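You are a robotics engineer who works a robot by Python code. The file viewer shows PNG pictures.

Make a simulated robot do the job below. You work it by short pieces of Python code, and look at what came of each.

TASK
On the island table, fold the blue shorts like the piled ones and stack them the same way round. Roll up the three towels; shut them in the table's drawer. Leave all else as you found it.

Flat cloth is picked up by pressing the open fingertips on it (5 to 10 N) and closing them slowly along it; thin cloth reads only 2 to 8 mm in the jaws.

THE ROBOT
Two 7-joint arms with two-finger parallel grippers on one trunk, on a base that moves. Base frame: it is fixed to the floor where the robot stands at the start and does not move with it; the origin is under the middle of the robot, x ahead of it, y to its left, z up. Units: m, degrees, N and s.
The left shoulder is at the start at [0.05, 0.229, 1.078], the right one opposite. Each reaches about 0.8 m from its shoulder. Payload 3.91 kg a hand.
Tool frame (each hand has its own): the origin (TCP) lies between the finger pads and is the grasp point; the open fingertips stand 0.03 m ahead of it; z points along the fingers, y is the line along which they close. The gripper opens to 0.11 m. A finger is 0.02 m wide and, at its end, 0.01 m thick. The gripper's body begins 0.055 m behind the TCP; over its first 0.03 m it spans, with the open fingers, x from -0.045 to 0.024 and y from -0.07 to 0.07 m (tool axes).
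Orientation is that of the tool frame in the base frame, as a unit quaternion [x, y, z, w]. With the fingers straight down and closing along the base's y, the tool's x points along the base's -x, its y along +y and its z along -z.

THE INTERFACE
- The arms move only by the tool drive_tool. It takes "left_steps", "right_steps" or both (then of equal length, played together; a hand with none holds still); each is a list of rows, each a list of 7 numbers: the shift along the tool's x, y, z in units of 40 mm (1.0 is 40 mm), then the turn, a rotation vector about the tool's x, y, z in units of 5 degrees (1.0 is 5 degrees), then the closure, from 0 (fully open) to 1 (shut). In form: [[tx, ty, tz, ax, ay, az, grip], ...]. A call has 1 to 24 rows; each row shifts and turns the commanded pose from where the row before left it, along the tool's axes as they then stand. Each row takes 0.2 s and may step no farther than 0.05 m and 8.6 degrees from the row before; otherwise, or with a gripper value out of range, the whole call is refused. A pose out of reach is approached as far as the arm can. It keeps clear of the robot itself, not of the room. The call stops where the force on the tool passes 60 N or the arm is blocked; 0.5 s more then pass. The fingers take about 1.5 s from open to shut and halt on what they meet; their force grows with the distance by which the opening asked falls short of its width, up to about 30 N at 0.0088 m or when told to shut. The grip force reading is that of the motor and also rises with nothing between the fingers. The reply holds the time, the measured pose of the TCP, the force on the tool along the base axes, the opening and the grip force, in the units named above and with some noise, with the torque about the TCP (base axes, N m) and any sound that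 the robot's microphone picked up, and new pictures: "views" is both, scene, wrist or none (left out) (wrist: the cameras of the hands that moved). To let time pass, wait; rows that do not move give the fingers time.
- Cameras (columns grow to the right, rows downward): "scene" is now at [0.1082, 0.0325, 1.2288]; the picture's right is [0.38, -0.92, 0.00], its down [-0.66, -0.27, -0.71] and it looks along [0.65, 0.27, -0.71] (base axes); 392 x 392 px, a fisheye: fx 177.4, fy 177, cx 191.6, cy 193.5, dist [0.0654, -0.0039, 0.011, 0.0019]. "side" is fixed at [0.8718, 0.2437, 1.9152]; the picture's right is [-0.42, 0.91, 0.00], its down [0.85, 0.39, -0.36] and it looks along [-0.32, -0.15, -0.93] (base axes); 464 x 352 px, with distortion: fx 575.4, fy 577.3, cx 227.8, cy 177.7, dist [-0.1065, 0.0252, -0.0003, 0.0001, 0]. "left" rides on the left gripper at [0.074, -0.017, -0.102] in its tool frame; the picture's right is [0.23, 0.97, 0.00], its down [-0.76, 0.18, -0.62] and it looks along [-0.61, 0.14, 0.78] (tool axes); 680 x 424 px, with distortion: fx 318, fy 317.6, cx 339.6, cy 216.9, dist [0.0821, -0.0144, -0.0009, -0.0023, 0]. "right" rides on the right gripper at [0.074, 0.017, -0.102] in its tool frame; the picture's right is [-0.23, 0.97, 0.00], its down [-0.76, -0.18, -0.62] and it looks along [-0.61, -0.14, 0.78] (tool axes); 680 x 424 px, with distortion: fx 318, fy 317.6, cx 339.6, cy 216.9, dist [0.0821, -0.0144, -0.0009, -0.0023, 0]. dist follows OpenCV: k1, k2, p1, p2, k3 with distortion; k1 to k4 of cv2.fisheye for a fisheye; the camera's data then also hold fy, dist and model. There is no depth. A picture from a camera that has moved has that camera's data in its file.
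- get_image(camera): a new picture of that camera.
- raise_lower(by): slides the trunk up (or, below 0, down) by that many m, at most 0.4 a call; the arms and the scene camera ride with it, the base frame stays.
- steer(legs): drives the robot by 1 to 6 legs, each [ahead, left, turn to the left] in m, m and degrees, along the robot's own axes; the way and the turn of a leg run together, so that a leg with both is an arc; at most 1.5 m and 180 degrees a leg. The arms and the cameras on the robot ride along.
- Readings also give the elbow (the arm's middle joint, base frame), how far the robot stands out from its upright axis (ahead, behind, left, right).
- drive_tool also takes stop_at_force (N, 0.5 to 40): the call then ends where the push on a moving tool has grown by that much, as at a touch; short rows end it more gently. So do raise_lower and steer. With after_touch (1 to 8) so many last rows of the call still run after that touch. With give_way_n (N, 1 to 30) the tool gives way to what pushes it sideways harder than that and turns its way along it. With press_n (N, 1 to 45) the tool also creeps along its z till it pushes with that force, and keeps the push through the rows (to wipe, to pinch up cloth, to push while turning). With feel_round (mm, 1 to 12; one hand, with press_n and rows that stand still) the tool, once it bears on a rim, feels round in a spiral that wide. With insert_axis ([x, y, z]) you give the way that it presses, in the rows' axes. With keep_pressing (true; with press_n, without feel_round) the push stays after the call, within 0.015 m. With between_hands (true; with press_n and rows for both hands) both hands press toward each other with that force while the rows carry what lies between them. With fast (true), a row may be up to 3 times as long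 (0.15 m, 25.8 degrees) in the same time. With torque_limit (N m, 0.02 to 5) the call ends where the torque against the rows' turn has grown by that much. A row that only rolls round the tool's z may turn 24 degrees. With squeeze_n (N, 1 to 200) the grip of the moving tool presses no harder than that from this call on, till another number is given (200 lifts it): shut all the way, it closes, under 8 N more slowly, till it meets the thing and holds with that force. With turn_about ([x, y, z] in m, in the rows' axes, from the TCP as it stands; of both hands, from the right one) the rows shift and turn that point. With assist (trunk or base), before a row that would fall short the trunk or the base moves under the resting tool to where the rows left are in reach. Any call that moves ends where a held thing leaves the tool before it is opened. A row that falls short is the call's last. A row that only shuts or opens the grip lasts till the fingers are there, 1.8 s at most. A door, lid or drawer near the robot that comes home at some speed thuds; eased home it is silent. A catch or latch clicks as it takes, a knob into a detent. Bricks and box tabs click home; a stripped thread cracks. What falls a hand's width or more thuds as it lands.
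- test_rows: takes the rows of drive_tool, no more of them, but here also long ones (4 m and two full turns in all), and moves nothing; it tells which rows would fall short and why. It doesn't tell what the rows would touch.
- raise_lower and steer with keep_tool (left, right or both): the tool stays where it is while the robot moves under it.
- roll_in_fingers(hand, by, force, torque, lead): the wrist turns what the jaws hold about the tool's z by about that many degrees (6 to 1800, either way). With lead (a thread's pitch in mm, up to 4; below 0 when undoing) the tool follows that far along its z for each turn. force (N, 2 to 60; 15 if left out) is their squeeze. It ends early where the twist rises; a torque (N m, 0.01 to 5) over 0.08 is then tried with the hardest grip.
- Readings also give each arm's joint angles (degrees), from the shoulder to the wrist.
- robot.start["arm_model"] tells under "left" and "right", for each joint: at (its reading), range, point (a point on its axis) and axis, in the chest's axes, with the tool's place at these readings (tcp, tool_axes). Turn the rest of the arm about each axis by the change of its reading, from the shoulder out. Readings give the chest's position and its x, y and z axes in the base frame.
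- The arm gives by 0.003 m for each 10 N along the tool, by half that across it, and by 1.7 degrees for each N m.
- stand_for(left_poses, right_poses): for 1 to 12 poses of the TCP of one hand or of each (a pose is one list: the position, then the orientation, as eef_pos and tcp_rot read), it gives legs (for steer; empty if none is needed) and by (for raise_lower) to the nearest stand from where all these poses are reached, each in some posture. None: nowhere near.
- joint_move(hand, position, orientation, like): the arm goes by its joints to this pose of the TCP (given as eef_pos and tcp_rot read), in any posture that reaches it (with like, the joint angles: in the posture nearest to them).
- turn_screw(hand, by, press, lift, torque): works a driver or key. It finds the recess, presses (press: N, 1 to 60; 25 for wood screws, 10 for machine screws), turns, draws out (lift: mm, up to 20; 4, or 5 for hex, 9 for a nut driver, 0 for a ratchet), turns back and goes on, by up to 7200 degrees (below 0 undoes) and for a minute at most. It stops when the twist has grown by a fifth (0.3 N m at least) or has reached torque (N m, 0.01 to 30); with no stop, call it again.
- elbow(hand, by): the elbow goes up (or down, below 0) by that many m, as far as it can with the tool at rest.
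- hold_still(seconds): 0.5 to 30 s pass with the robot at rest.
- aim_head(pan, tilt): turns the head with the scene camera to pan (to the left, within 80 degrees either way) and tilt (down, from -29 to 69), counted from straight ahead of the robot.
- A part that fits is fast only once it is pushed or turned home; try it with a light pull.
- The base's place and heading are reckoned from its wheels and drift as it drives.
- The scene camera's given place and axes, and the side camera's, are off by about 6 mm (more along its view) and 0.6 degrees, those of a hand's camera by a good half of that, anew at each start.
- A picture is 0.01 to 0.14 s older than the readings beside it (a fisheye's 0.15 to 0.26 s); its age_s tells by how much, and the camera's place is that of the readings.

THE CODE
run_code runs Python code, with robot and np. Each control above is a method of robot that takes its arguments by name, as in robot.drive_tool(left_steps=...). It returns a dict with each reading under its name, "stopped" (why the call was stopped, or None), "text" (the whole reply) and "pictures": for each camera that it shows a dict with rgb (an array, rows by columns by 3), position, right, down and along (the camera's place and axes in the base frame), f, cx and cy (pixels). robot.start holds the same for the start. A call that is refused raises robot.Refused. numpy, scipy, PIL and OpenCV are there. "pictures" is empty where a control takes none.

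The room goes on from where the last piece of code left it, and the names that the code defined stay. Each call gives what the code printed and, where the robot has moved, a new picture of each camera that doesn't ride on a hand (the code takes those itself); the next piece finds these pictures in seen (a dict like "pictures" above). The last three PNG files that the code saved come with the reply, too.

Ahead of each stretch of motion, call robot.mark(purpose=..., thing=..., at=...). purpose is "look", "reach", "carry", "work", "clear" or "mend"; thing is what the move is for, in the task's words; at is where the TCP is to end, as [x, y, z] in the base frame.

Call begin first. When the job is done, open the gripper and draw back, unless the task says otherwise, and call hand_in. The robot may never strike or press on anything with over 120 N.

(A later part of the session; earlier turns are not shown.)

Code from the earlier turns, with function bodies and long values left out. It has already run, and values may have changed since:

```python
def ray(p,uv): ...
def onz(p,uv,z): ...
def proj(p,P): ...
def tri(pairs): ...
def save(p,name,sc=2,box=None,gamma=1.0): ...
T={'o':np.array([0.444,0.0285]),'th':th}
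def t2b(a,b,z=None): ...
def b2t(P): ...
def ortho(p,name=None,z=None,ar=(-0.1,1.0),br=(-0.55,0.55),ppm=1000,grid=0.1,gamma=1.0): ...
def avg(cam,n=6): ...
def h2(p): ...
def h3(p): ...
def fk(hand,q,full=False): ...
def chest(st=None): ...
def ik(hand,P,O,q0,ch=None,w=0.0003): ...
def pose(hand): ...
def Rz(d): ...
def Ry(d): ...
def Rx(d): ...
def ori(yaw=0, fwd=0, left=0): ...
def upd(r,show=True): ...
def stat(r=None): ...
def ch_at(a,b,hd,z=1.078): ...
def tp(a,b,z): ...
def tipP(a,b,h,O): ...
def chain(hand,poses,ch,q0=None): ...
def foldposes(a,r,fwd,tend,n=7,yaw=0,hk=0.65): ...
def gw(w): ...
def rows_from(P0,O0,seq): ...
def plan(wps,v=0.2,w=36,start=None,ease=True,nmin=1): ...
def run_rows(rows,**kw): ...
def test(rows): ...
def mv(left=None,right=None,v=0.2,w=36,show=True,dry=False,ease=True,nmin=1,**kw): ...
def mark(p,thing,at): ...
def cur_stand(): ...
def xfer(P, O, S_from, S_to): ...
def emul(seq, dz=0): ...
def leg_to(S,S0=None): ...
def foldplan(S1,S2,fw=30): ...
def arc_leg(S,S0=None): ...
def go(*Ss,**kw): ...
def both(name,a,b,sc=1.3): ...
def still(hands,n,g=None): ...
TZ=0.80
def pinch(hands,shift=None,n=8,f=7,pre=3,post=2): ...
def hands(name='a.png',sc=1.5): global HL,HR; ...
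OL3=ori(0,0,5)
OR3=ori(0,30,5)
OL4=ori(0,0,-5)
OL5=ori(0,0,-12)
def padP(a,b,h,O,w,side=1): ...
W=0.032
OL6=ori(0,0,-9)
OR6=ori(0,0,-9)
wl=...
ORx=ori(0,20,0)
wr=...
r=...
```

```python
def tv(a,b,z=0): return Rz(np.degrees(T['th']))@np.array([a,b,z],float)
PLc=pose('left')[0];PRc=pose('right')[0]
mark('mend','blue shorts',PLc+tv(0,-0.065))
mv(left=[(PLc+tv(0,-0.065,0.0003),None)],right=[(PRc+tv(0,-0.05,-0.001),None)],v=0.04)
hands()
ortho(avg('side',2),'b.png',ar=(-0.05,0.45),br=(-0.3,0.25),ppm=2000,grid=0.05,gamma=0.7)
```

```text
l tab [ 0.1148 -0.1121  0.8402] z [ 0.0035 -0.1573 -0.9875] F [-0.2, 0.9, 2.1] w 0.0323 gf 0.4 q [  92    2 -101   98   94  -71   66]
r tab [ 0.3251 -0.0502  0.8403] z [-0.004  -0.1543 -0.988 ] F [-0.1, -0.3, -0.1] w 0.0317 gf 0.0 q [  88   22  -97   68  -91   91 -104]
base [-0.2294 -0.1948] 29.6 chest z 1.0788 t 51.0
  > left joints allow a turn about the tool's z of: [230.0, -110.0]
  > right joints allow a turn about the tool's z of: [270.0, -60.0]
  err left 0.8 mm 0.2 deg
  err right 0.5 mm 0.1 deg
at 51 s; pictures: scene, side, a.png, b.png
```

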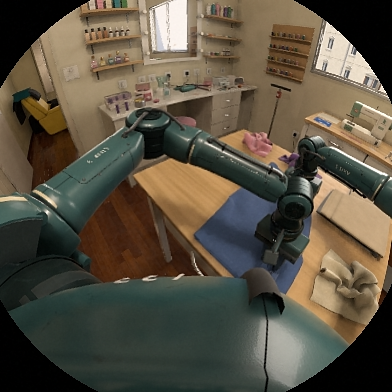

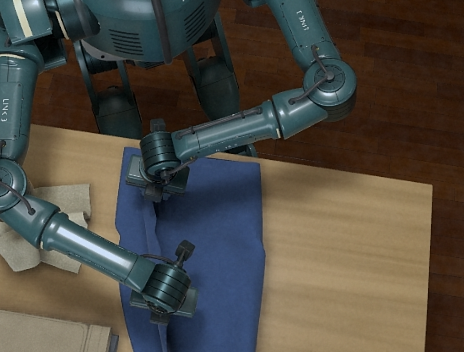

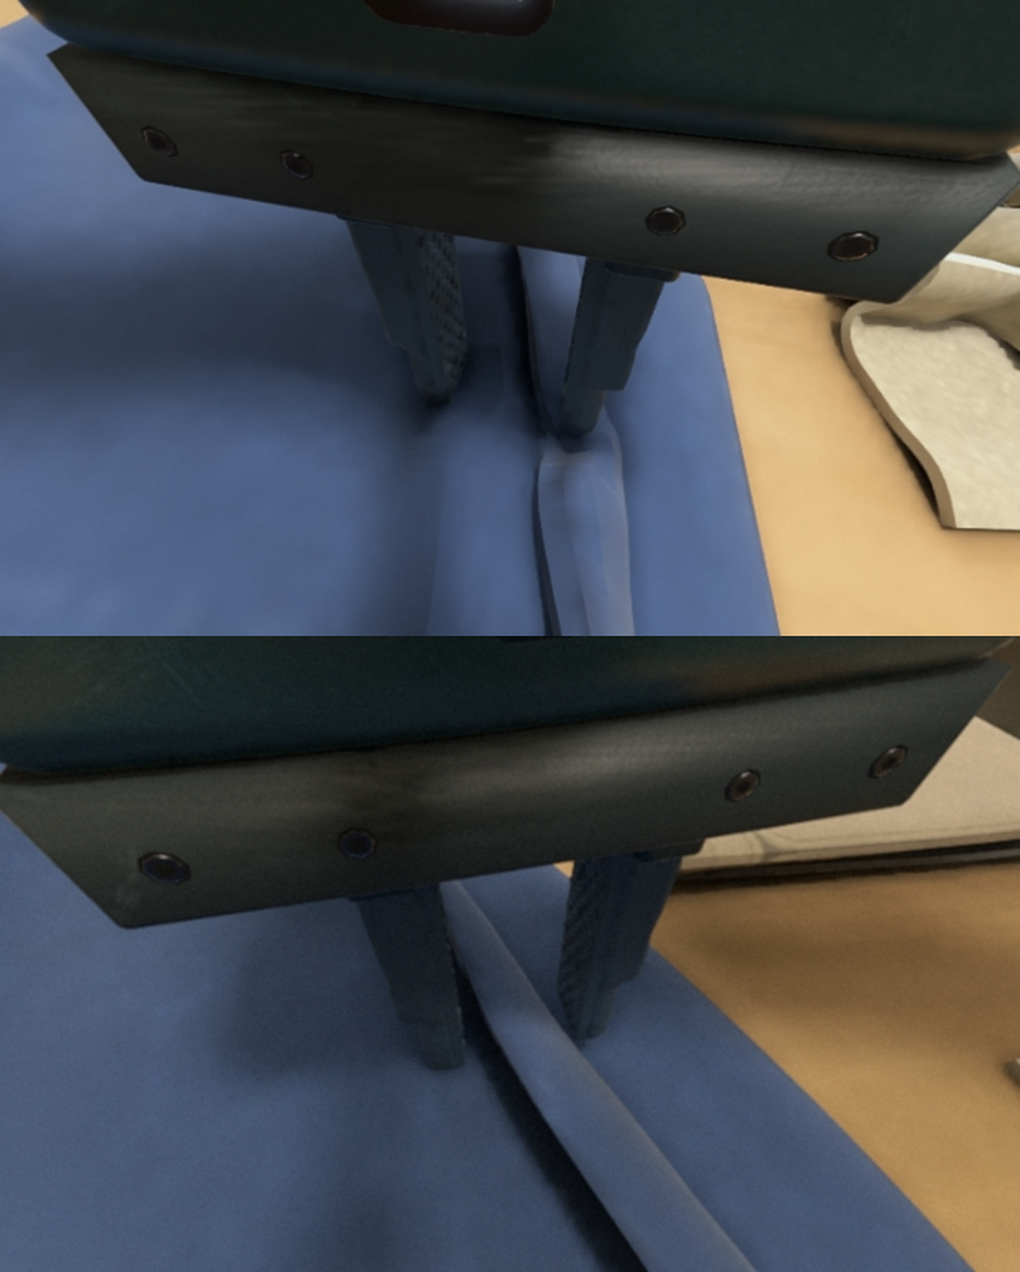

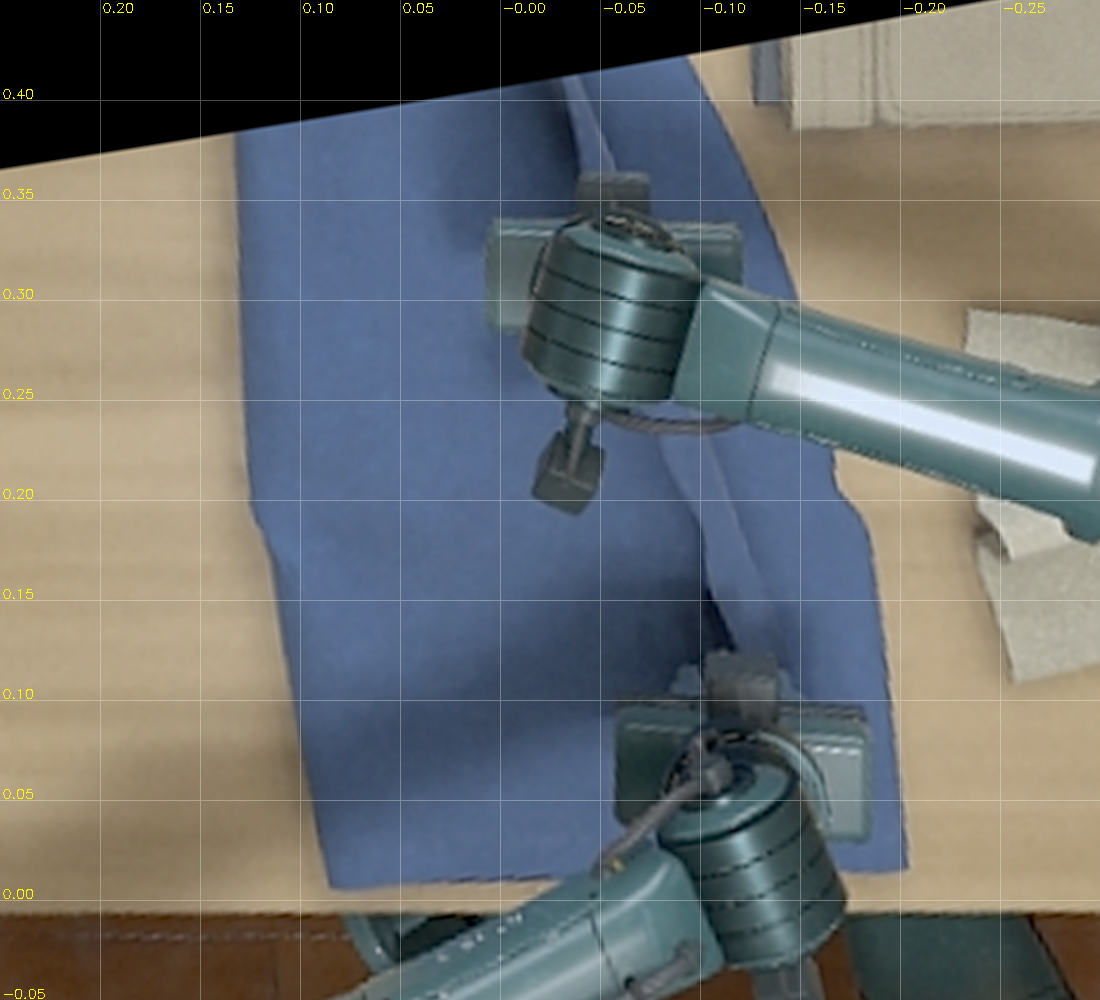

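```python
OL7=ori(0,0,-17)
wl=[(padP(0.115,-0.115,0.0105,OL7,W),OL7),(padP(0.112,-0.172,0.0105,OL7,W),OL7)]
wr=[(padP(0.325,-0.055,0.0095,OL7,W),OL7),(padP(0.322,-0.115,0.0095,OL7,W),OL7)]
r=mv(left=wl,right=wr,v=0.05,dry=True)
if 'every row' in r['text']:
    mark('mend','blue shorts',wl[-1][0])
    mv(left=wl,right=wr,v=0.05)
    hands()
    ortho(avg('side',2),'b.png',ar=(-0.05,0.45),br=(-0.3,0.25),ppm=2000,grid=0.05,gamma=0.7)
```

```text
9 rows: every row is in reach
l tab [ 0.1126 -0.1786  0.8441] z [-0.0037 -0.2949 -0.9555] F [-0.2, 0.0, -0.2] w 0.032 gf 0.1 q [ 88  -4 -98  95  94 -66  68]
r tab [ 0.3219 -0.1227  0.8432] z [-0.004  -0.2928 -0.9562] F [0.2, -0.1, 0.5] w 0.0317 gf 0.0 q [  90   30 -100   78  -92   96 -102]
base [-0.2294 -0.1948] 29.6 chest z 1.0818 t 53.3
  > left joints allow a turn about the tool's z of: [240.0, -100.0]
  > right joints allow a turn about the tool's z of: [270.0, -70.0]
  err left 0.7 mm 0.3 deg
  err right 1.2 mm 0.4 deg
at 53 s; pictures: scene, side, a.png, b.png
```

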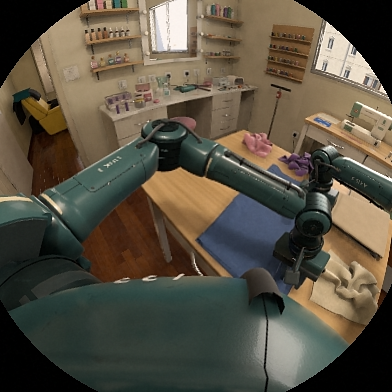

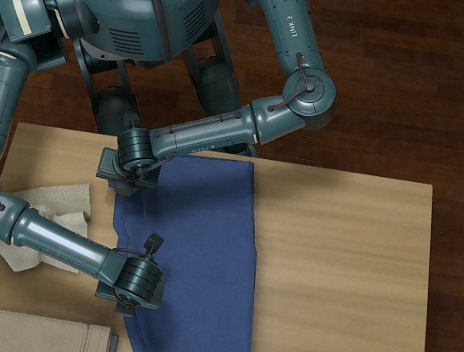

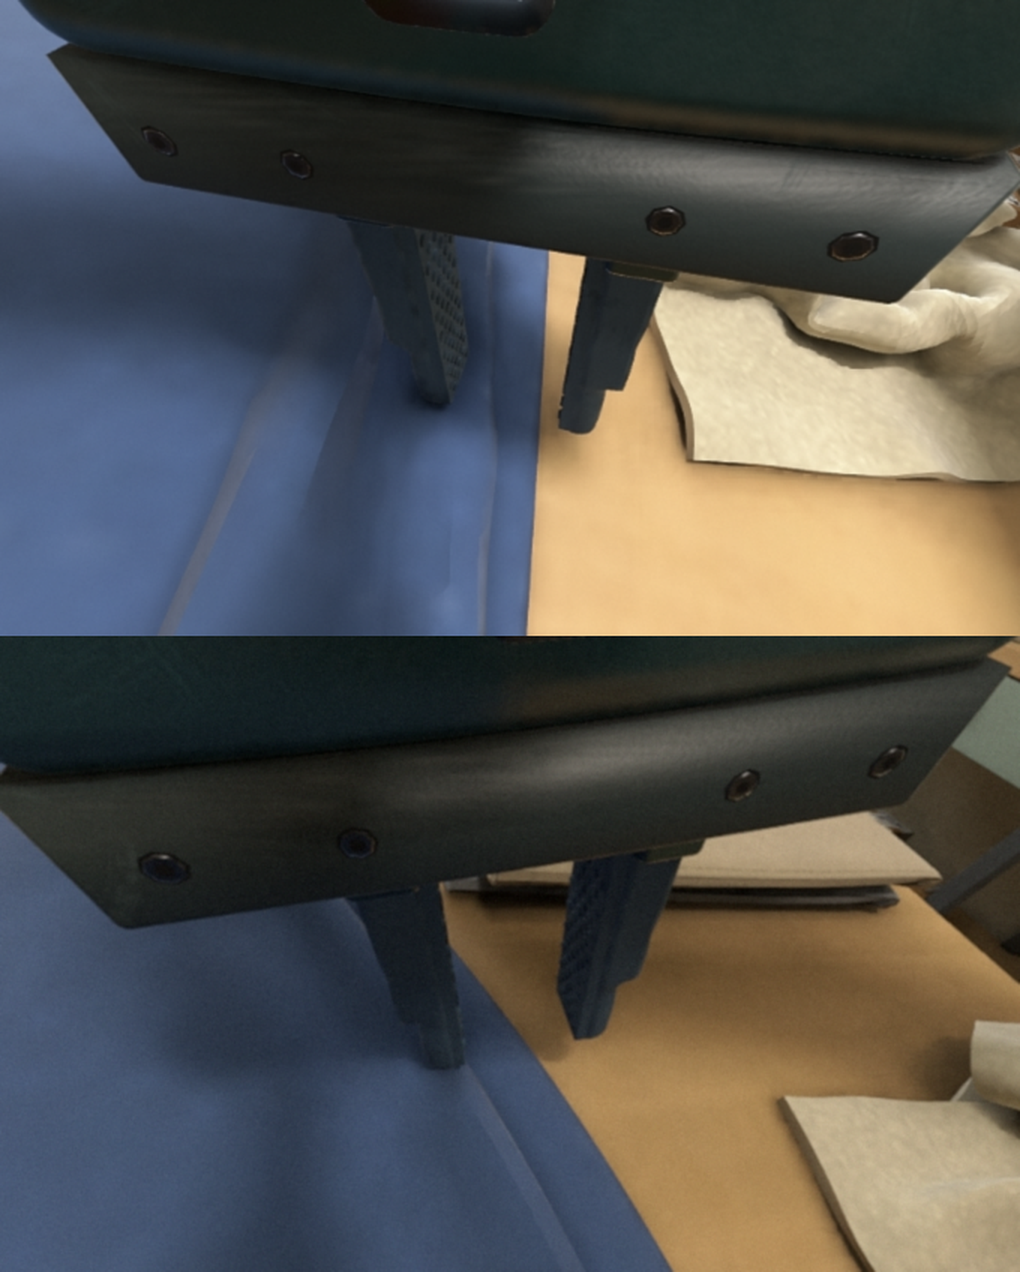

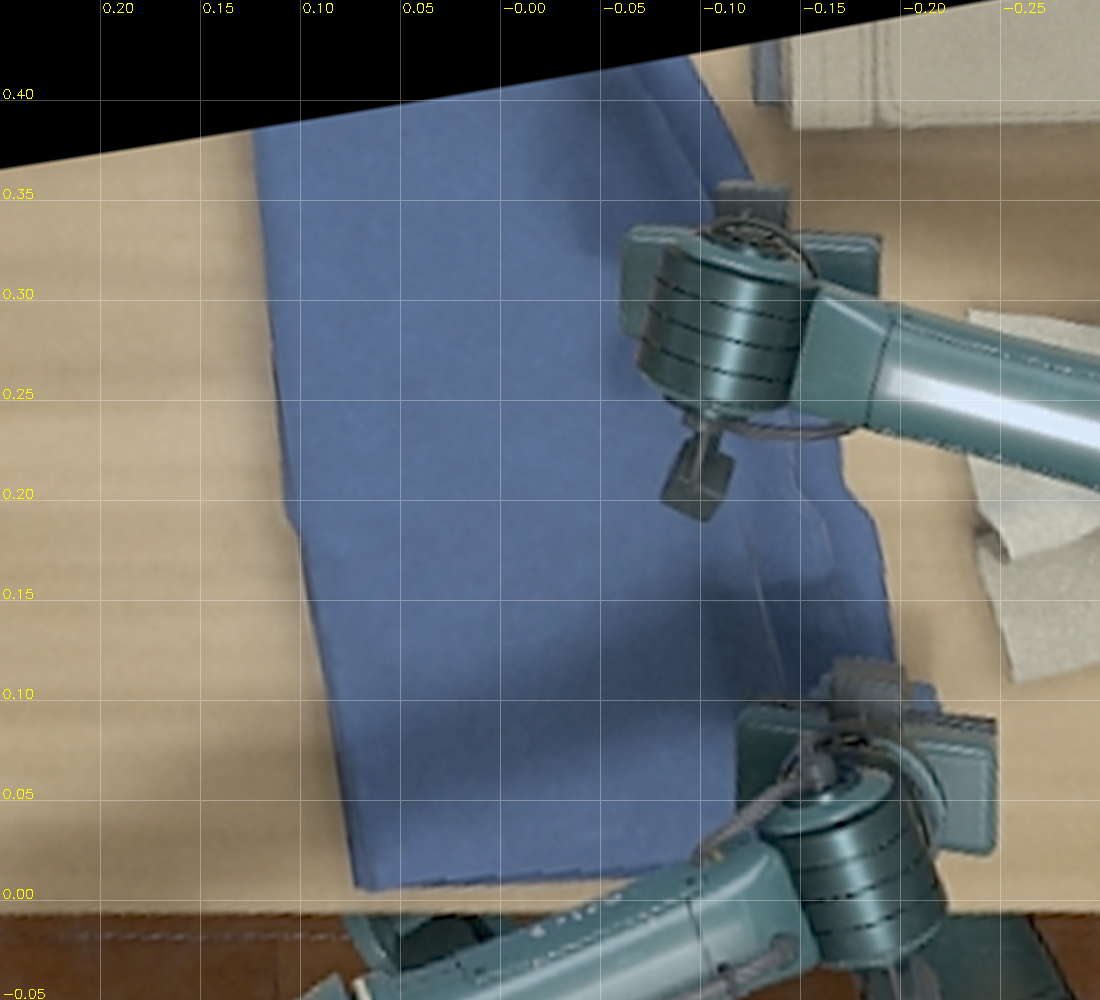

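```python
OLg=ori(-90);ORg=ori(-90)
wl=[(pose('left')[0]+[0,0,0.04],None,None),(tipP(0.22,0.10,0.08,OLg),OLg,gw(0.06))]
wr=[(pose('right')[0]+[0,0,0.04],None,None),(tipP(0.24,-0.125,0.08,ORg),ORg,gw(0.06))]
# check the gap between the hands along the way
rows,seqs=plan({'left':wl,'right':wr},v=0.15)
def hull(P,O):
    pts=[[x,y,z] for x in(-0.045,0.03) for y in(-0.07,0,0.07) for z in(-0.055,-0.12)]+[[0.1,y,-0.11] for y in(-0.04,0.04)]+[[0,y,0.03] for y in(-0.04,0.04)]
    return P+np.array(pts)@O.T
def gap(seqs):
    return [round(float(np.min(np.linalg.norm(hull(a[0],a[1])[:,None]-hull(b[0],b[1])[None],axis=2))),3) for a,b in zip(seqs['left'],seqs['right'])]
print(gap(seqs))
r=mv(left=wl,right=wr,v=0.15,dry=True)
```

```text
[0.066, 0.066, 0.061, 0.041, 0.023, 0.008, 0.008, 0.02, 0.032, 0.042, 0.026, 0.014, 0.031, 0.063, 0.081]
15 rows: every row is in reach
at 53 s; pictures: scene, side
```

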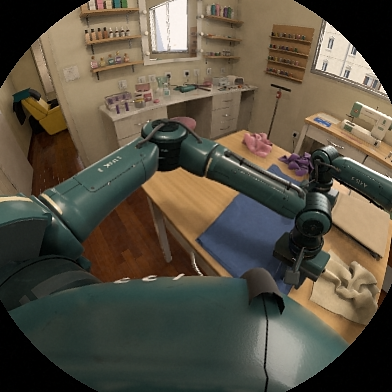

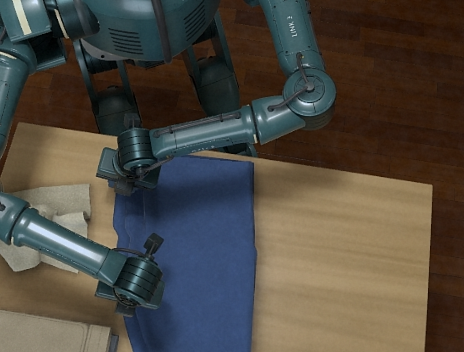

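```python
wl=[(pose('left')[0]+[0,0,0.04],None,None),(tipP(0.09,0.05,0.08,ori(-40)),ori(-40),gw(0.045)),(tipP(0.22,0.10,0.08,OLg),OLg,gw(0.06))]
wr=[(pose('right')[0]+[0,0,0.04],None,None),(tipP(0.33,-0.14,0.08,ori(-40)),ori(-40),gw(0.045)),(tipP(0.23,-0.125,0.08,ORg),ORg,gw(0.06))]
rows,seqs=plan({'left':wl,'right':wr},v=0.18)
g=gap(seqs);print(g)
r=mv(left=wl,right=wr,v=0.18,dry=True)
if 'every row' in r['text'] and min(g)>0.04:
    mark('reach','blue shorts',wl[-1][0])
    mv(left=wl,right=wr,v=0.18)
    hands()
    ortho(avg('side',2),'b.png',ar=(-0.05,0.45),br=(-0.3,0.25),ppm=2000,grid=0.05,gamma=0.7)
    ortho(avg('scene',4),'c.png',ar=(-0.05,0.75),br=(-0.5,0.3),ppm=1400,grid=0.05,gamma=0.7)
```

```text
[0.066, 0.066, 0.066, 0.071, 0.089, 0.115, 0.143, 0.16, 0.164, 0.161, 0.151, 0.137, 0.12, 0.103, 0.088, 0.083]
16 rows: every row is in reach
l tab [0.2196 0.0994 0.911 ] z [-0.0028  0.0004 -1.    ] F [0.2, -0.3, 0.4] w 0.0595 gf 0.1 q [ 96  12 -95  70  97 -89 -62]
r tab [ 0.2289 -0.124   0.9097] z [ 0.004 -0.002 -1.   ] F [0.0, -0.3, 0.0] w 0.0602 gf 0.2 q [ 96  44 -93 109 -86  90   5]
base [-0.2294 -0.1948] 29.6 chest z 1.0754 t 57.0
  > left joints allow a turn about the tool's z of: [110.0, -230.0]
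  > right joints allow a turn about the tool's z of: [170.0, -170.0]
  err left 1.2 mm 0.2 deg
  err right 1.5 mm 0.3 deg
at 57 s; pictures: scene, side, a.png, b.png, c.png
```

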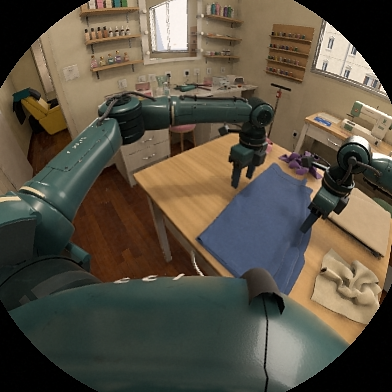

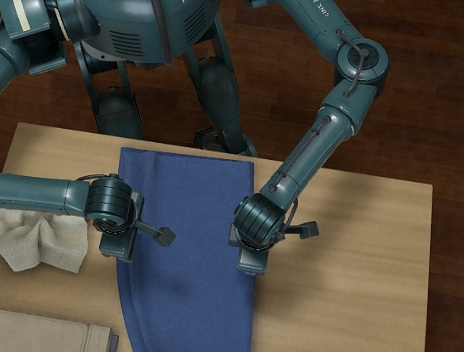

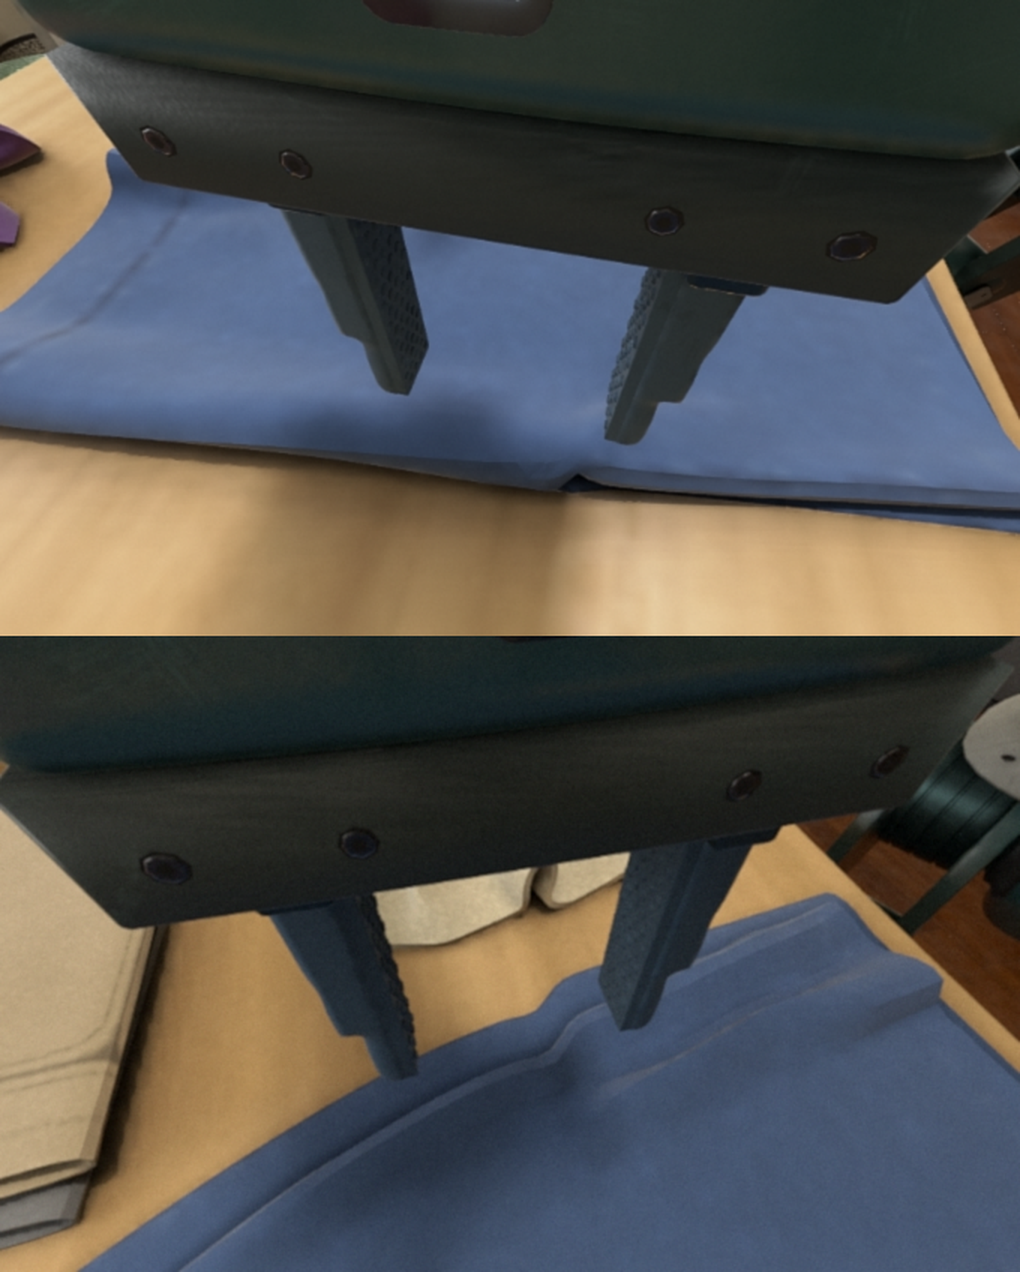

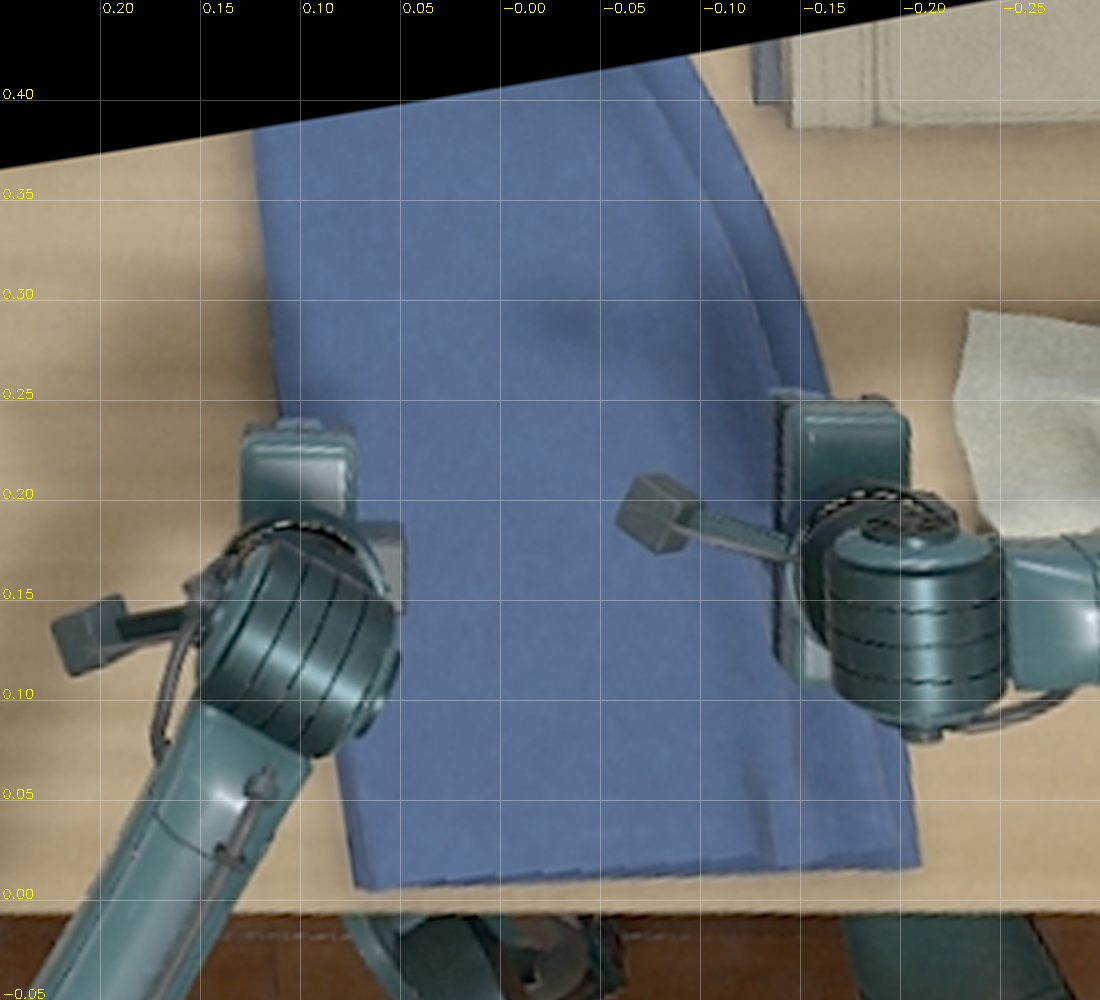

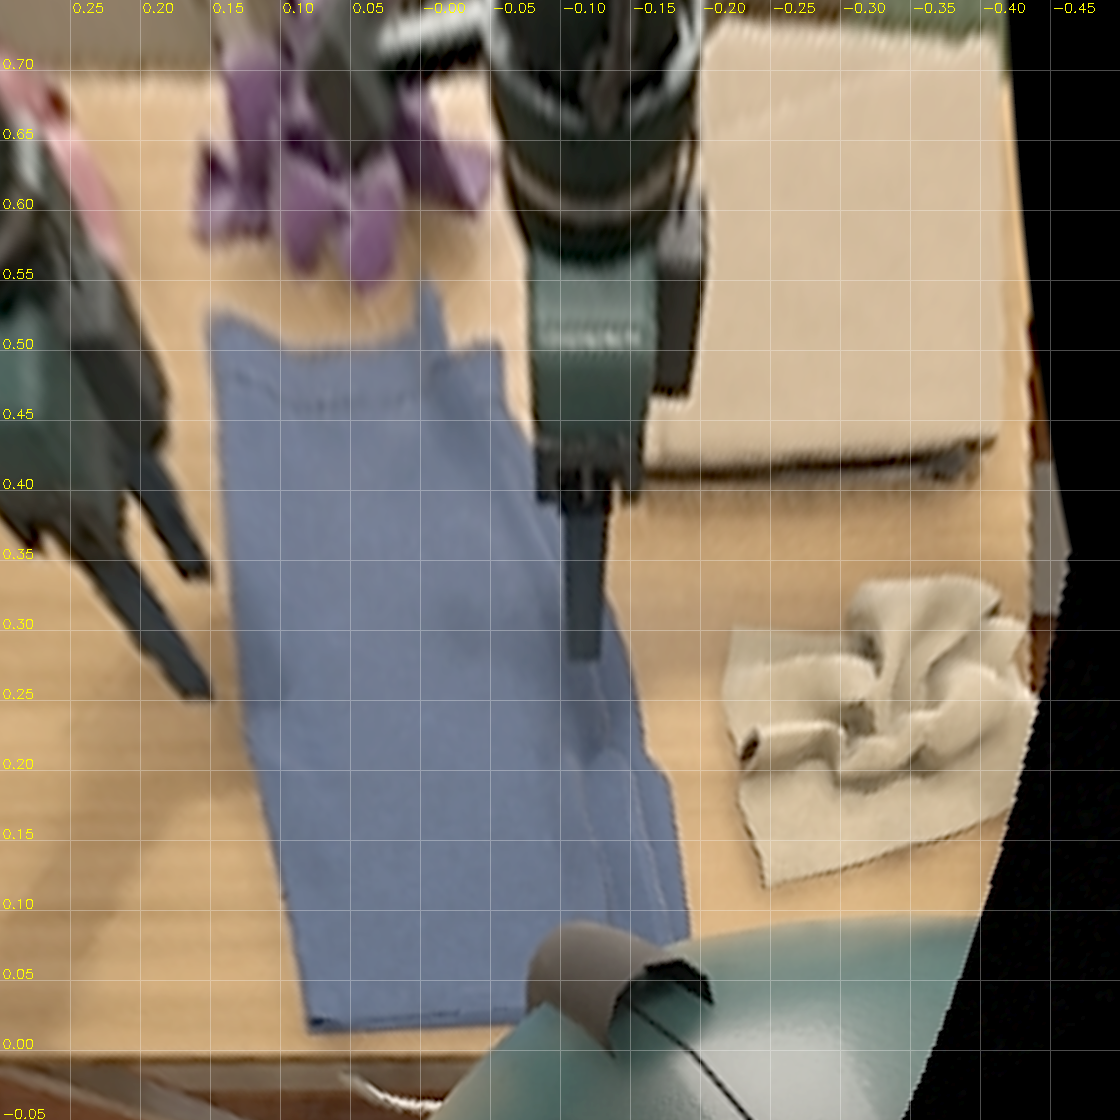

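```python
ortho(HL,'a.png',z=0.808,ar=(0.05,0.45),br=(-0.1,0.25),ppm=2400,grid=0.02,gamma=0.8)
ortho(HR,'b.png',z=0.806,ar=(-0.02,0.48),br=(-0.3,0.05),ppm=2400,grid=0.02,gamma=0.8)
S3=(0.53,-0.86,90)
def lay_ori(t): return Rx(t)@ori(0) 
seq={'left':[],'right':[]}
for (b,h,t) in[(-0.38,0.34,20),(-0.12,0.31,45),(-0.25,0.17,55),(-0.39,0.05,65)]:
    O=ori(0,0,t)
    seq['left'].append((tipP(0.415,b,h,O),O,S3));seq['right'].append((tipP(0.635,b,h,O),O,S3))
print(emul(seq))
```

```text
every row is in reach
at 57 s; pictures: scene, side, a.png, b.png
```

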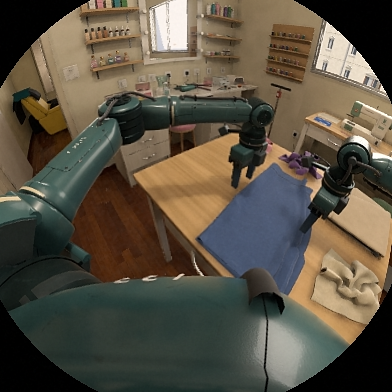

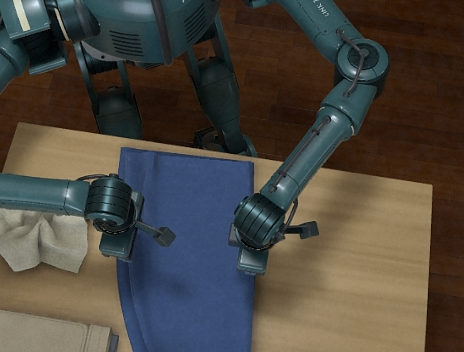

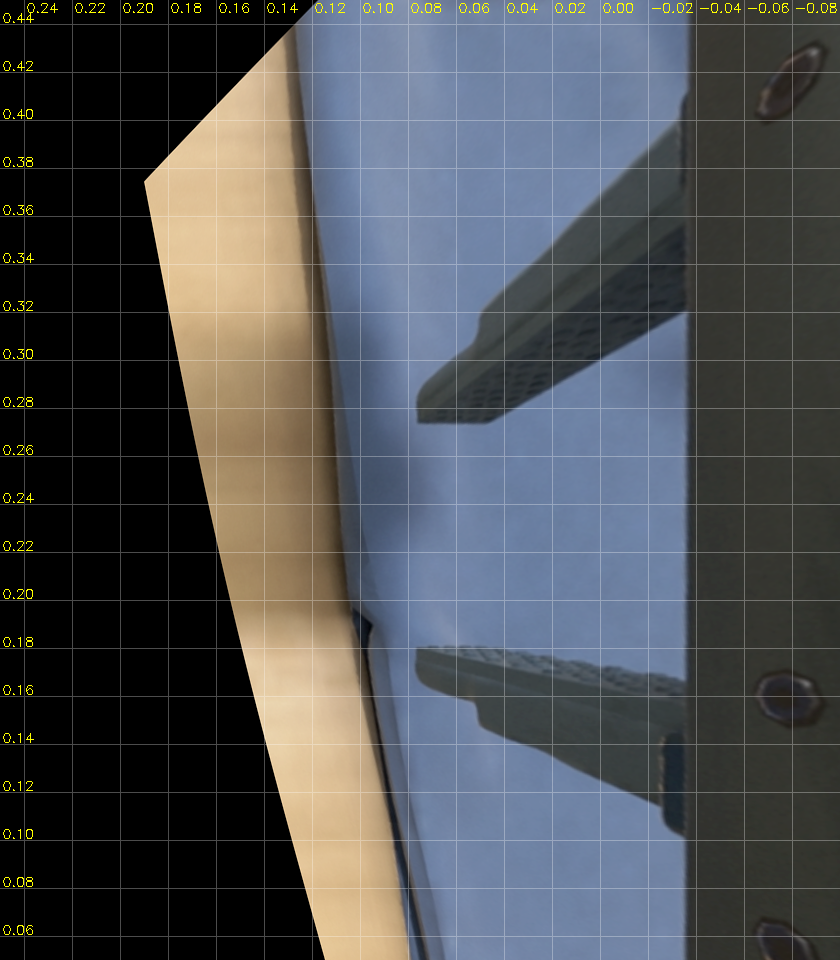

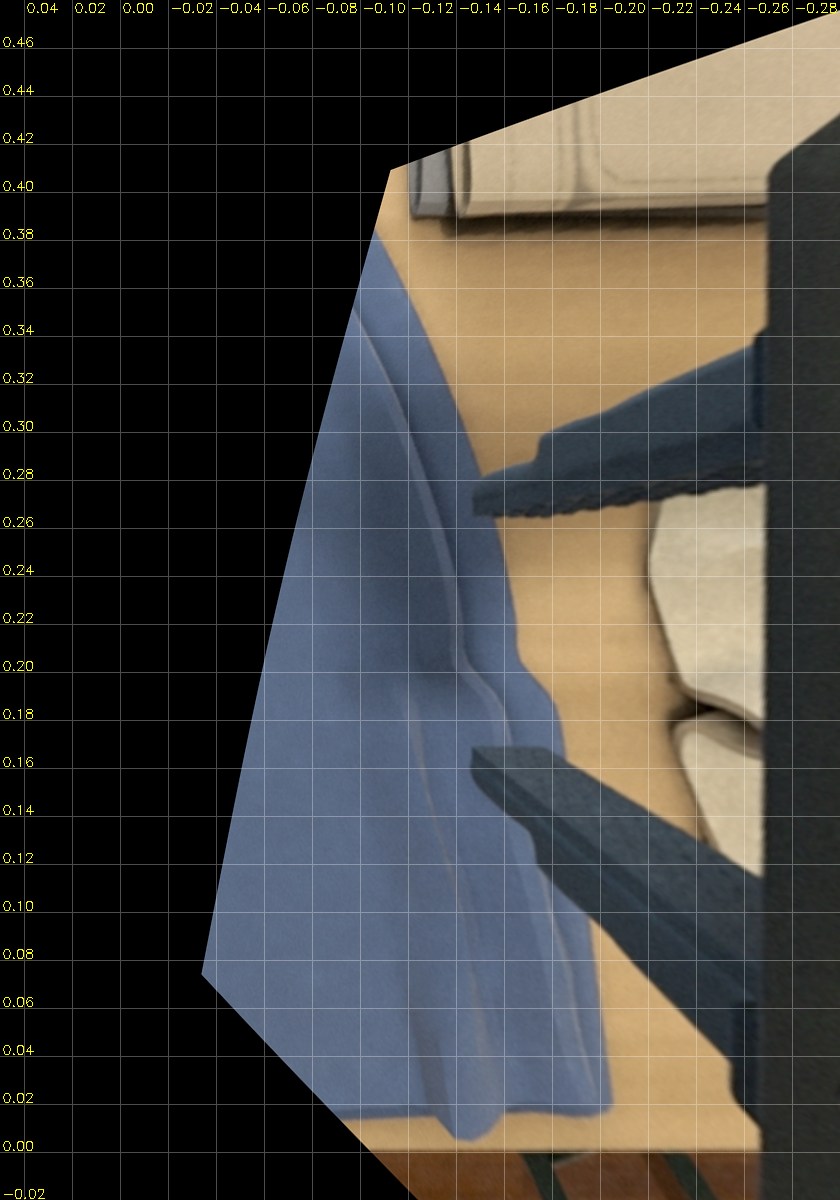

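```python
OLg=ori(-86);ORg=ori(-86)
PL=tipP(0.216,0.08,0.011,OLg);PR=tipP(0.230,-0.122,0.011,ORg)
mark('reach','blue shorts',PL)
mv(left=[(PL+[0,0,0.02],OLg),(PL,OLg)],right=[(PR+[0,0,0.02],ORg),(PR,ORg)],v=0.1,show=False)
mark('work','blue shorts',PL)
pinch(['left','right'],None,n=10,f=9,pre=5,post=3)
hands()
ortho(avg('side',2),'b.png',ar=(-0.05,0.45),br=(-0.3,0.25),ppm=2000,grid=0.05,gamma=0.7)
```

```text
l tab [0.2155 0.0793 0.8383] z [ 0.0072  0.0007 -1.    ] F [-1.5, -1.9, 9.2] w 0.0074 gf 20.8 q [ 89  11 -98  72  92 -81 -55]
r tab [ 0.2301 -0.1207  0.8331] z [ 0.0008  0.0084 -1.    ] F [-1.2, 0.3, 8.6] w 0.008 gf 27.8 q [ 88  43 -98 107 -94  81   0]
base [-0.2294 -0.1948] 29.6 chest z 1.0801 t 64.4
  > left_mean force: [0.28, -1.31, 8.2]
  > right_mean force: [-0.33, 0.04, 8.05]
  > left joints allow a turn about the tool's z of: [110.0, -230.0]
  > right joints allow a turn about the tool's z of: [170.0, -170.0]
at 64 s; pictures: scene, side, a.png, b.png
```

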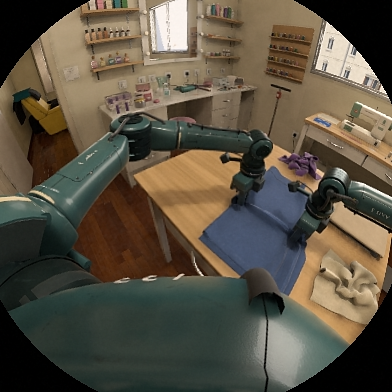

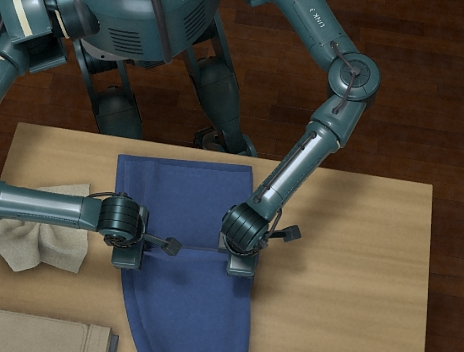

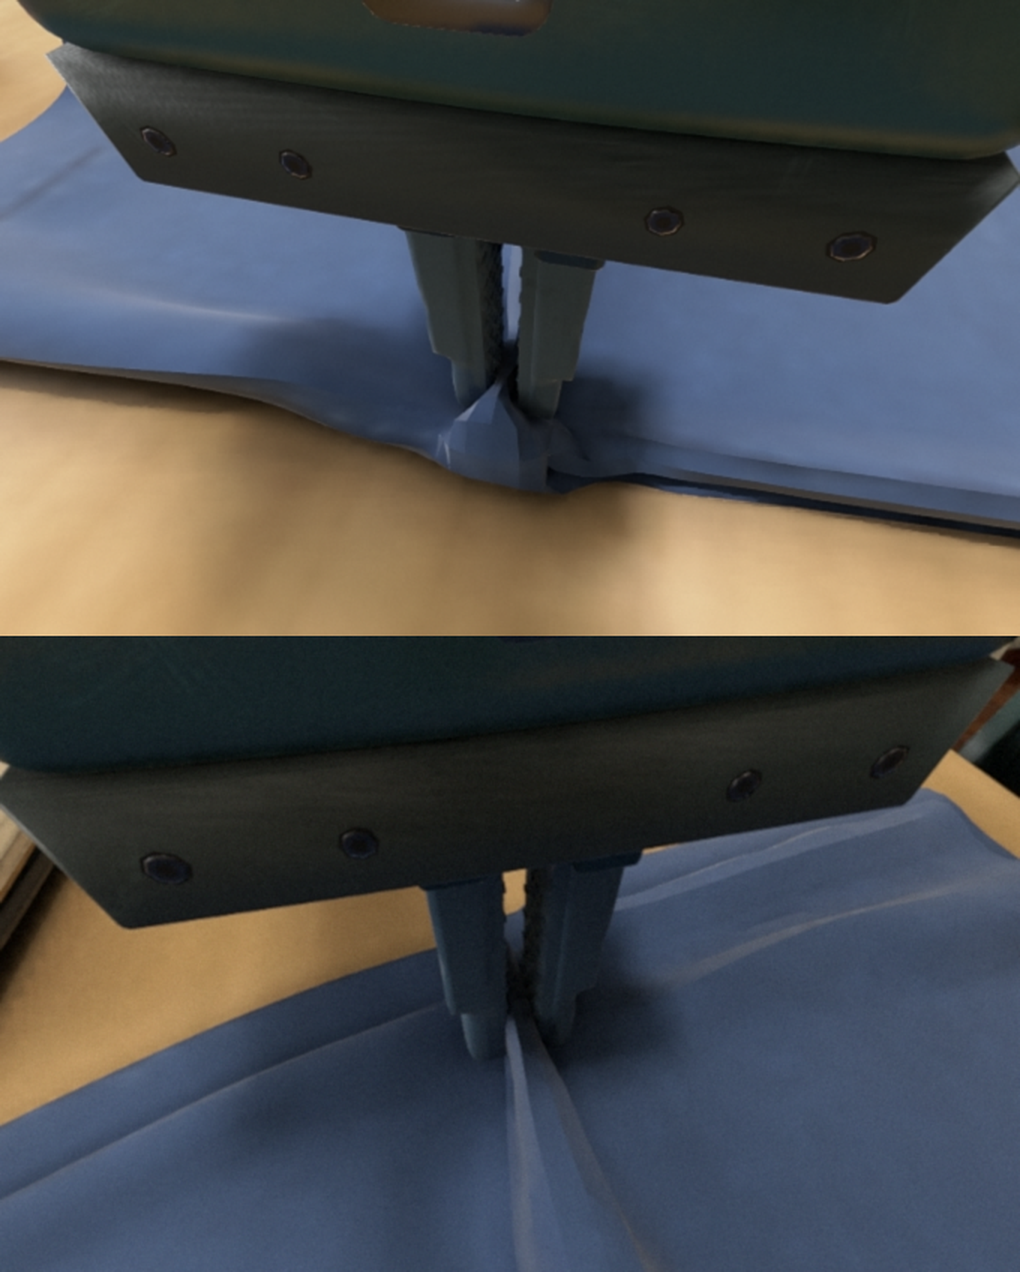

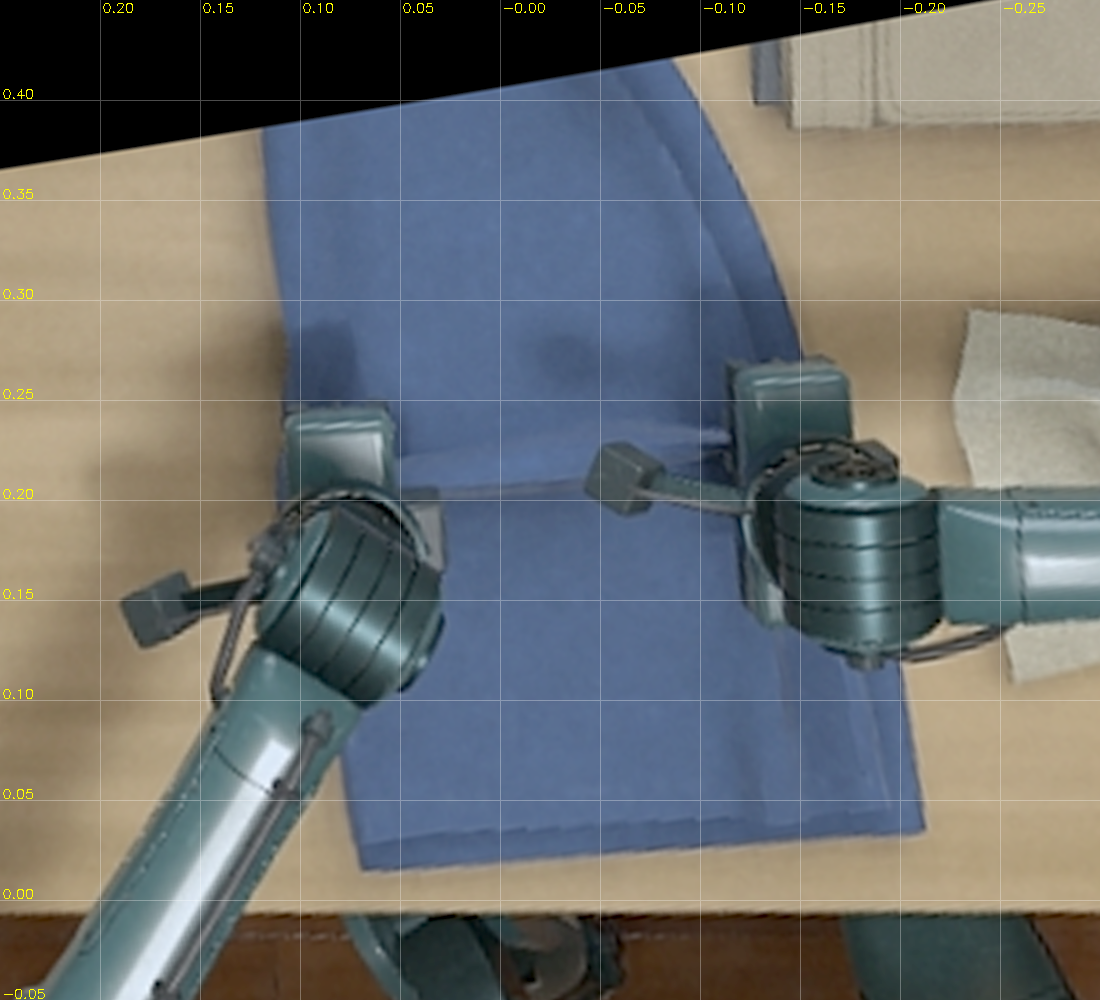

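```python
PL=pose('left')[0]+[0,0,0.09];PR=pose('right')[0]+[0,0,0.094]
mark('carry','blue shorts',PL)
mv(left=[(PL,None)],right=[(PR,None)],v=0.08)
hands()
ortho(avg('side',2),'b.png',ar=(-0.05,0.45),br=(-0.3,0.25),ppm=2000,grid=0.05,gamma=0.7)
save(avg('scene',3),'c.png',6,(180,130,380,310),gamma=0.7)
```

```text
l tab [0.2165 0.0796 0.9232] z [ 0.0056 -0.0006 -1.    ] F [0.8, -1.1, -0.5] w 0.0042 gf 10.7 q [ 96  12 -92  73  96 -90 -55]
r tab [ 0.2308 -0.1208  0.9215] z [ 0.  0. -1.] F [-0.3, 0.9, -0.6] w 0.0077 gf 26.7 q [ 96  43 -92 108 -85  91   0]
base [-0.2294 -0.1948] 29.6 chest z 1.0803 t 66.3
  > left joints allow a turn about the tool's z of: [110.0, -230.0]
  > right joints allow a turn about the tool's z of: [170.0, -170.0]
  err left 5.2 mm 0.2 deg
  err right 5.6 mm 0.5 deg
at 67 s; pictures: scene, side, a.png, b.png, c.png
```

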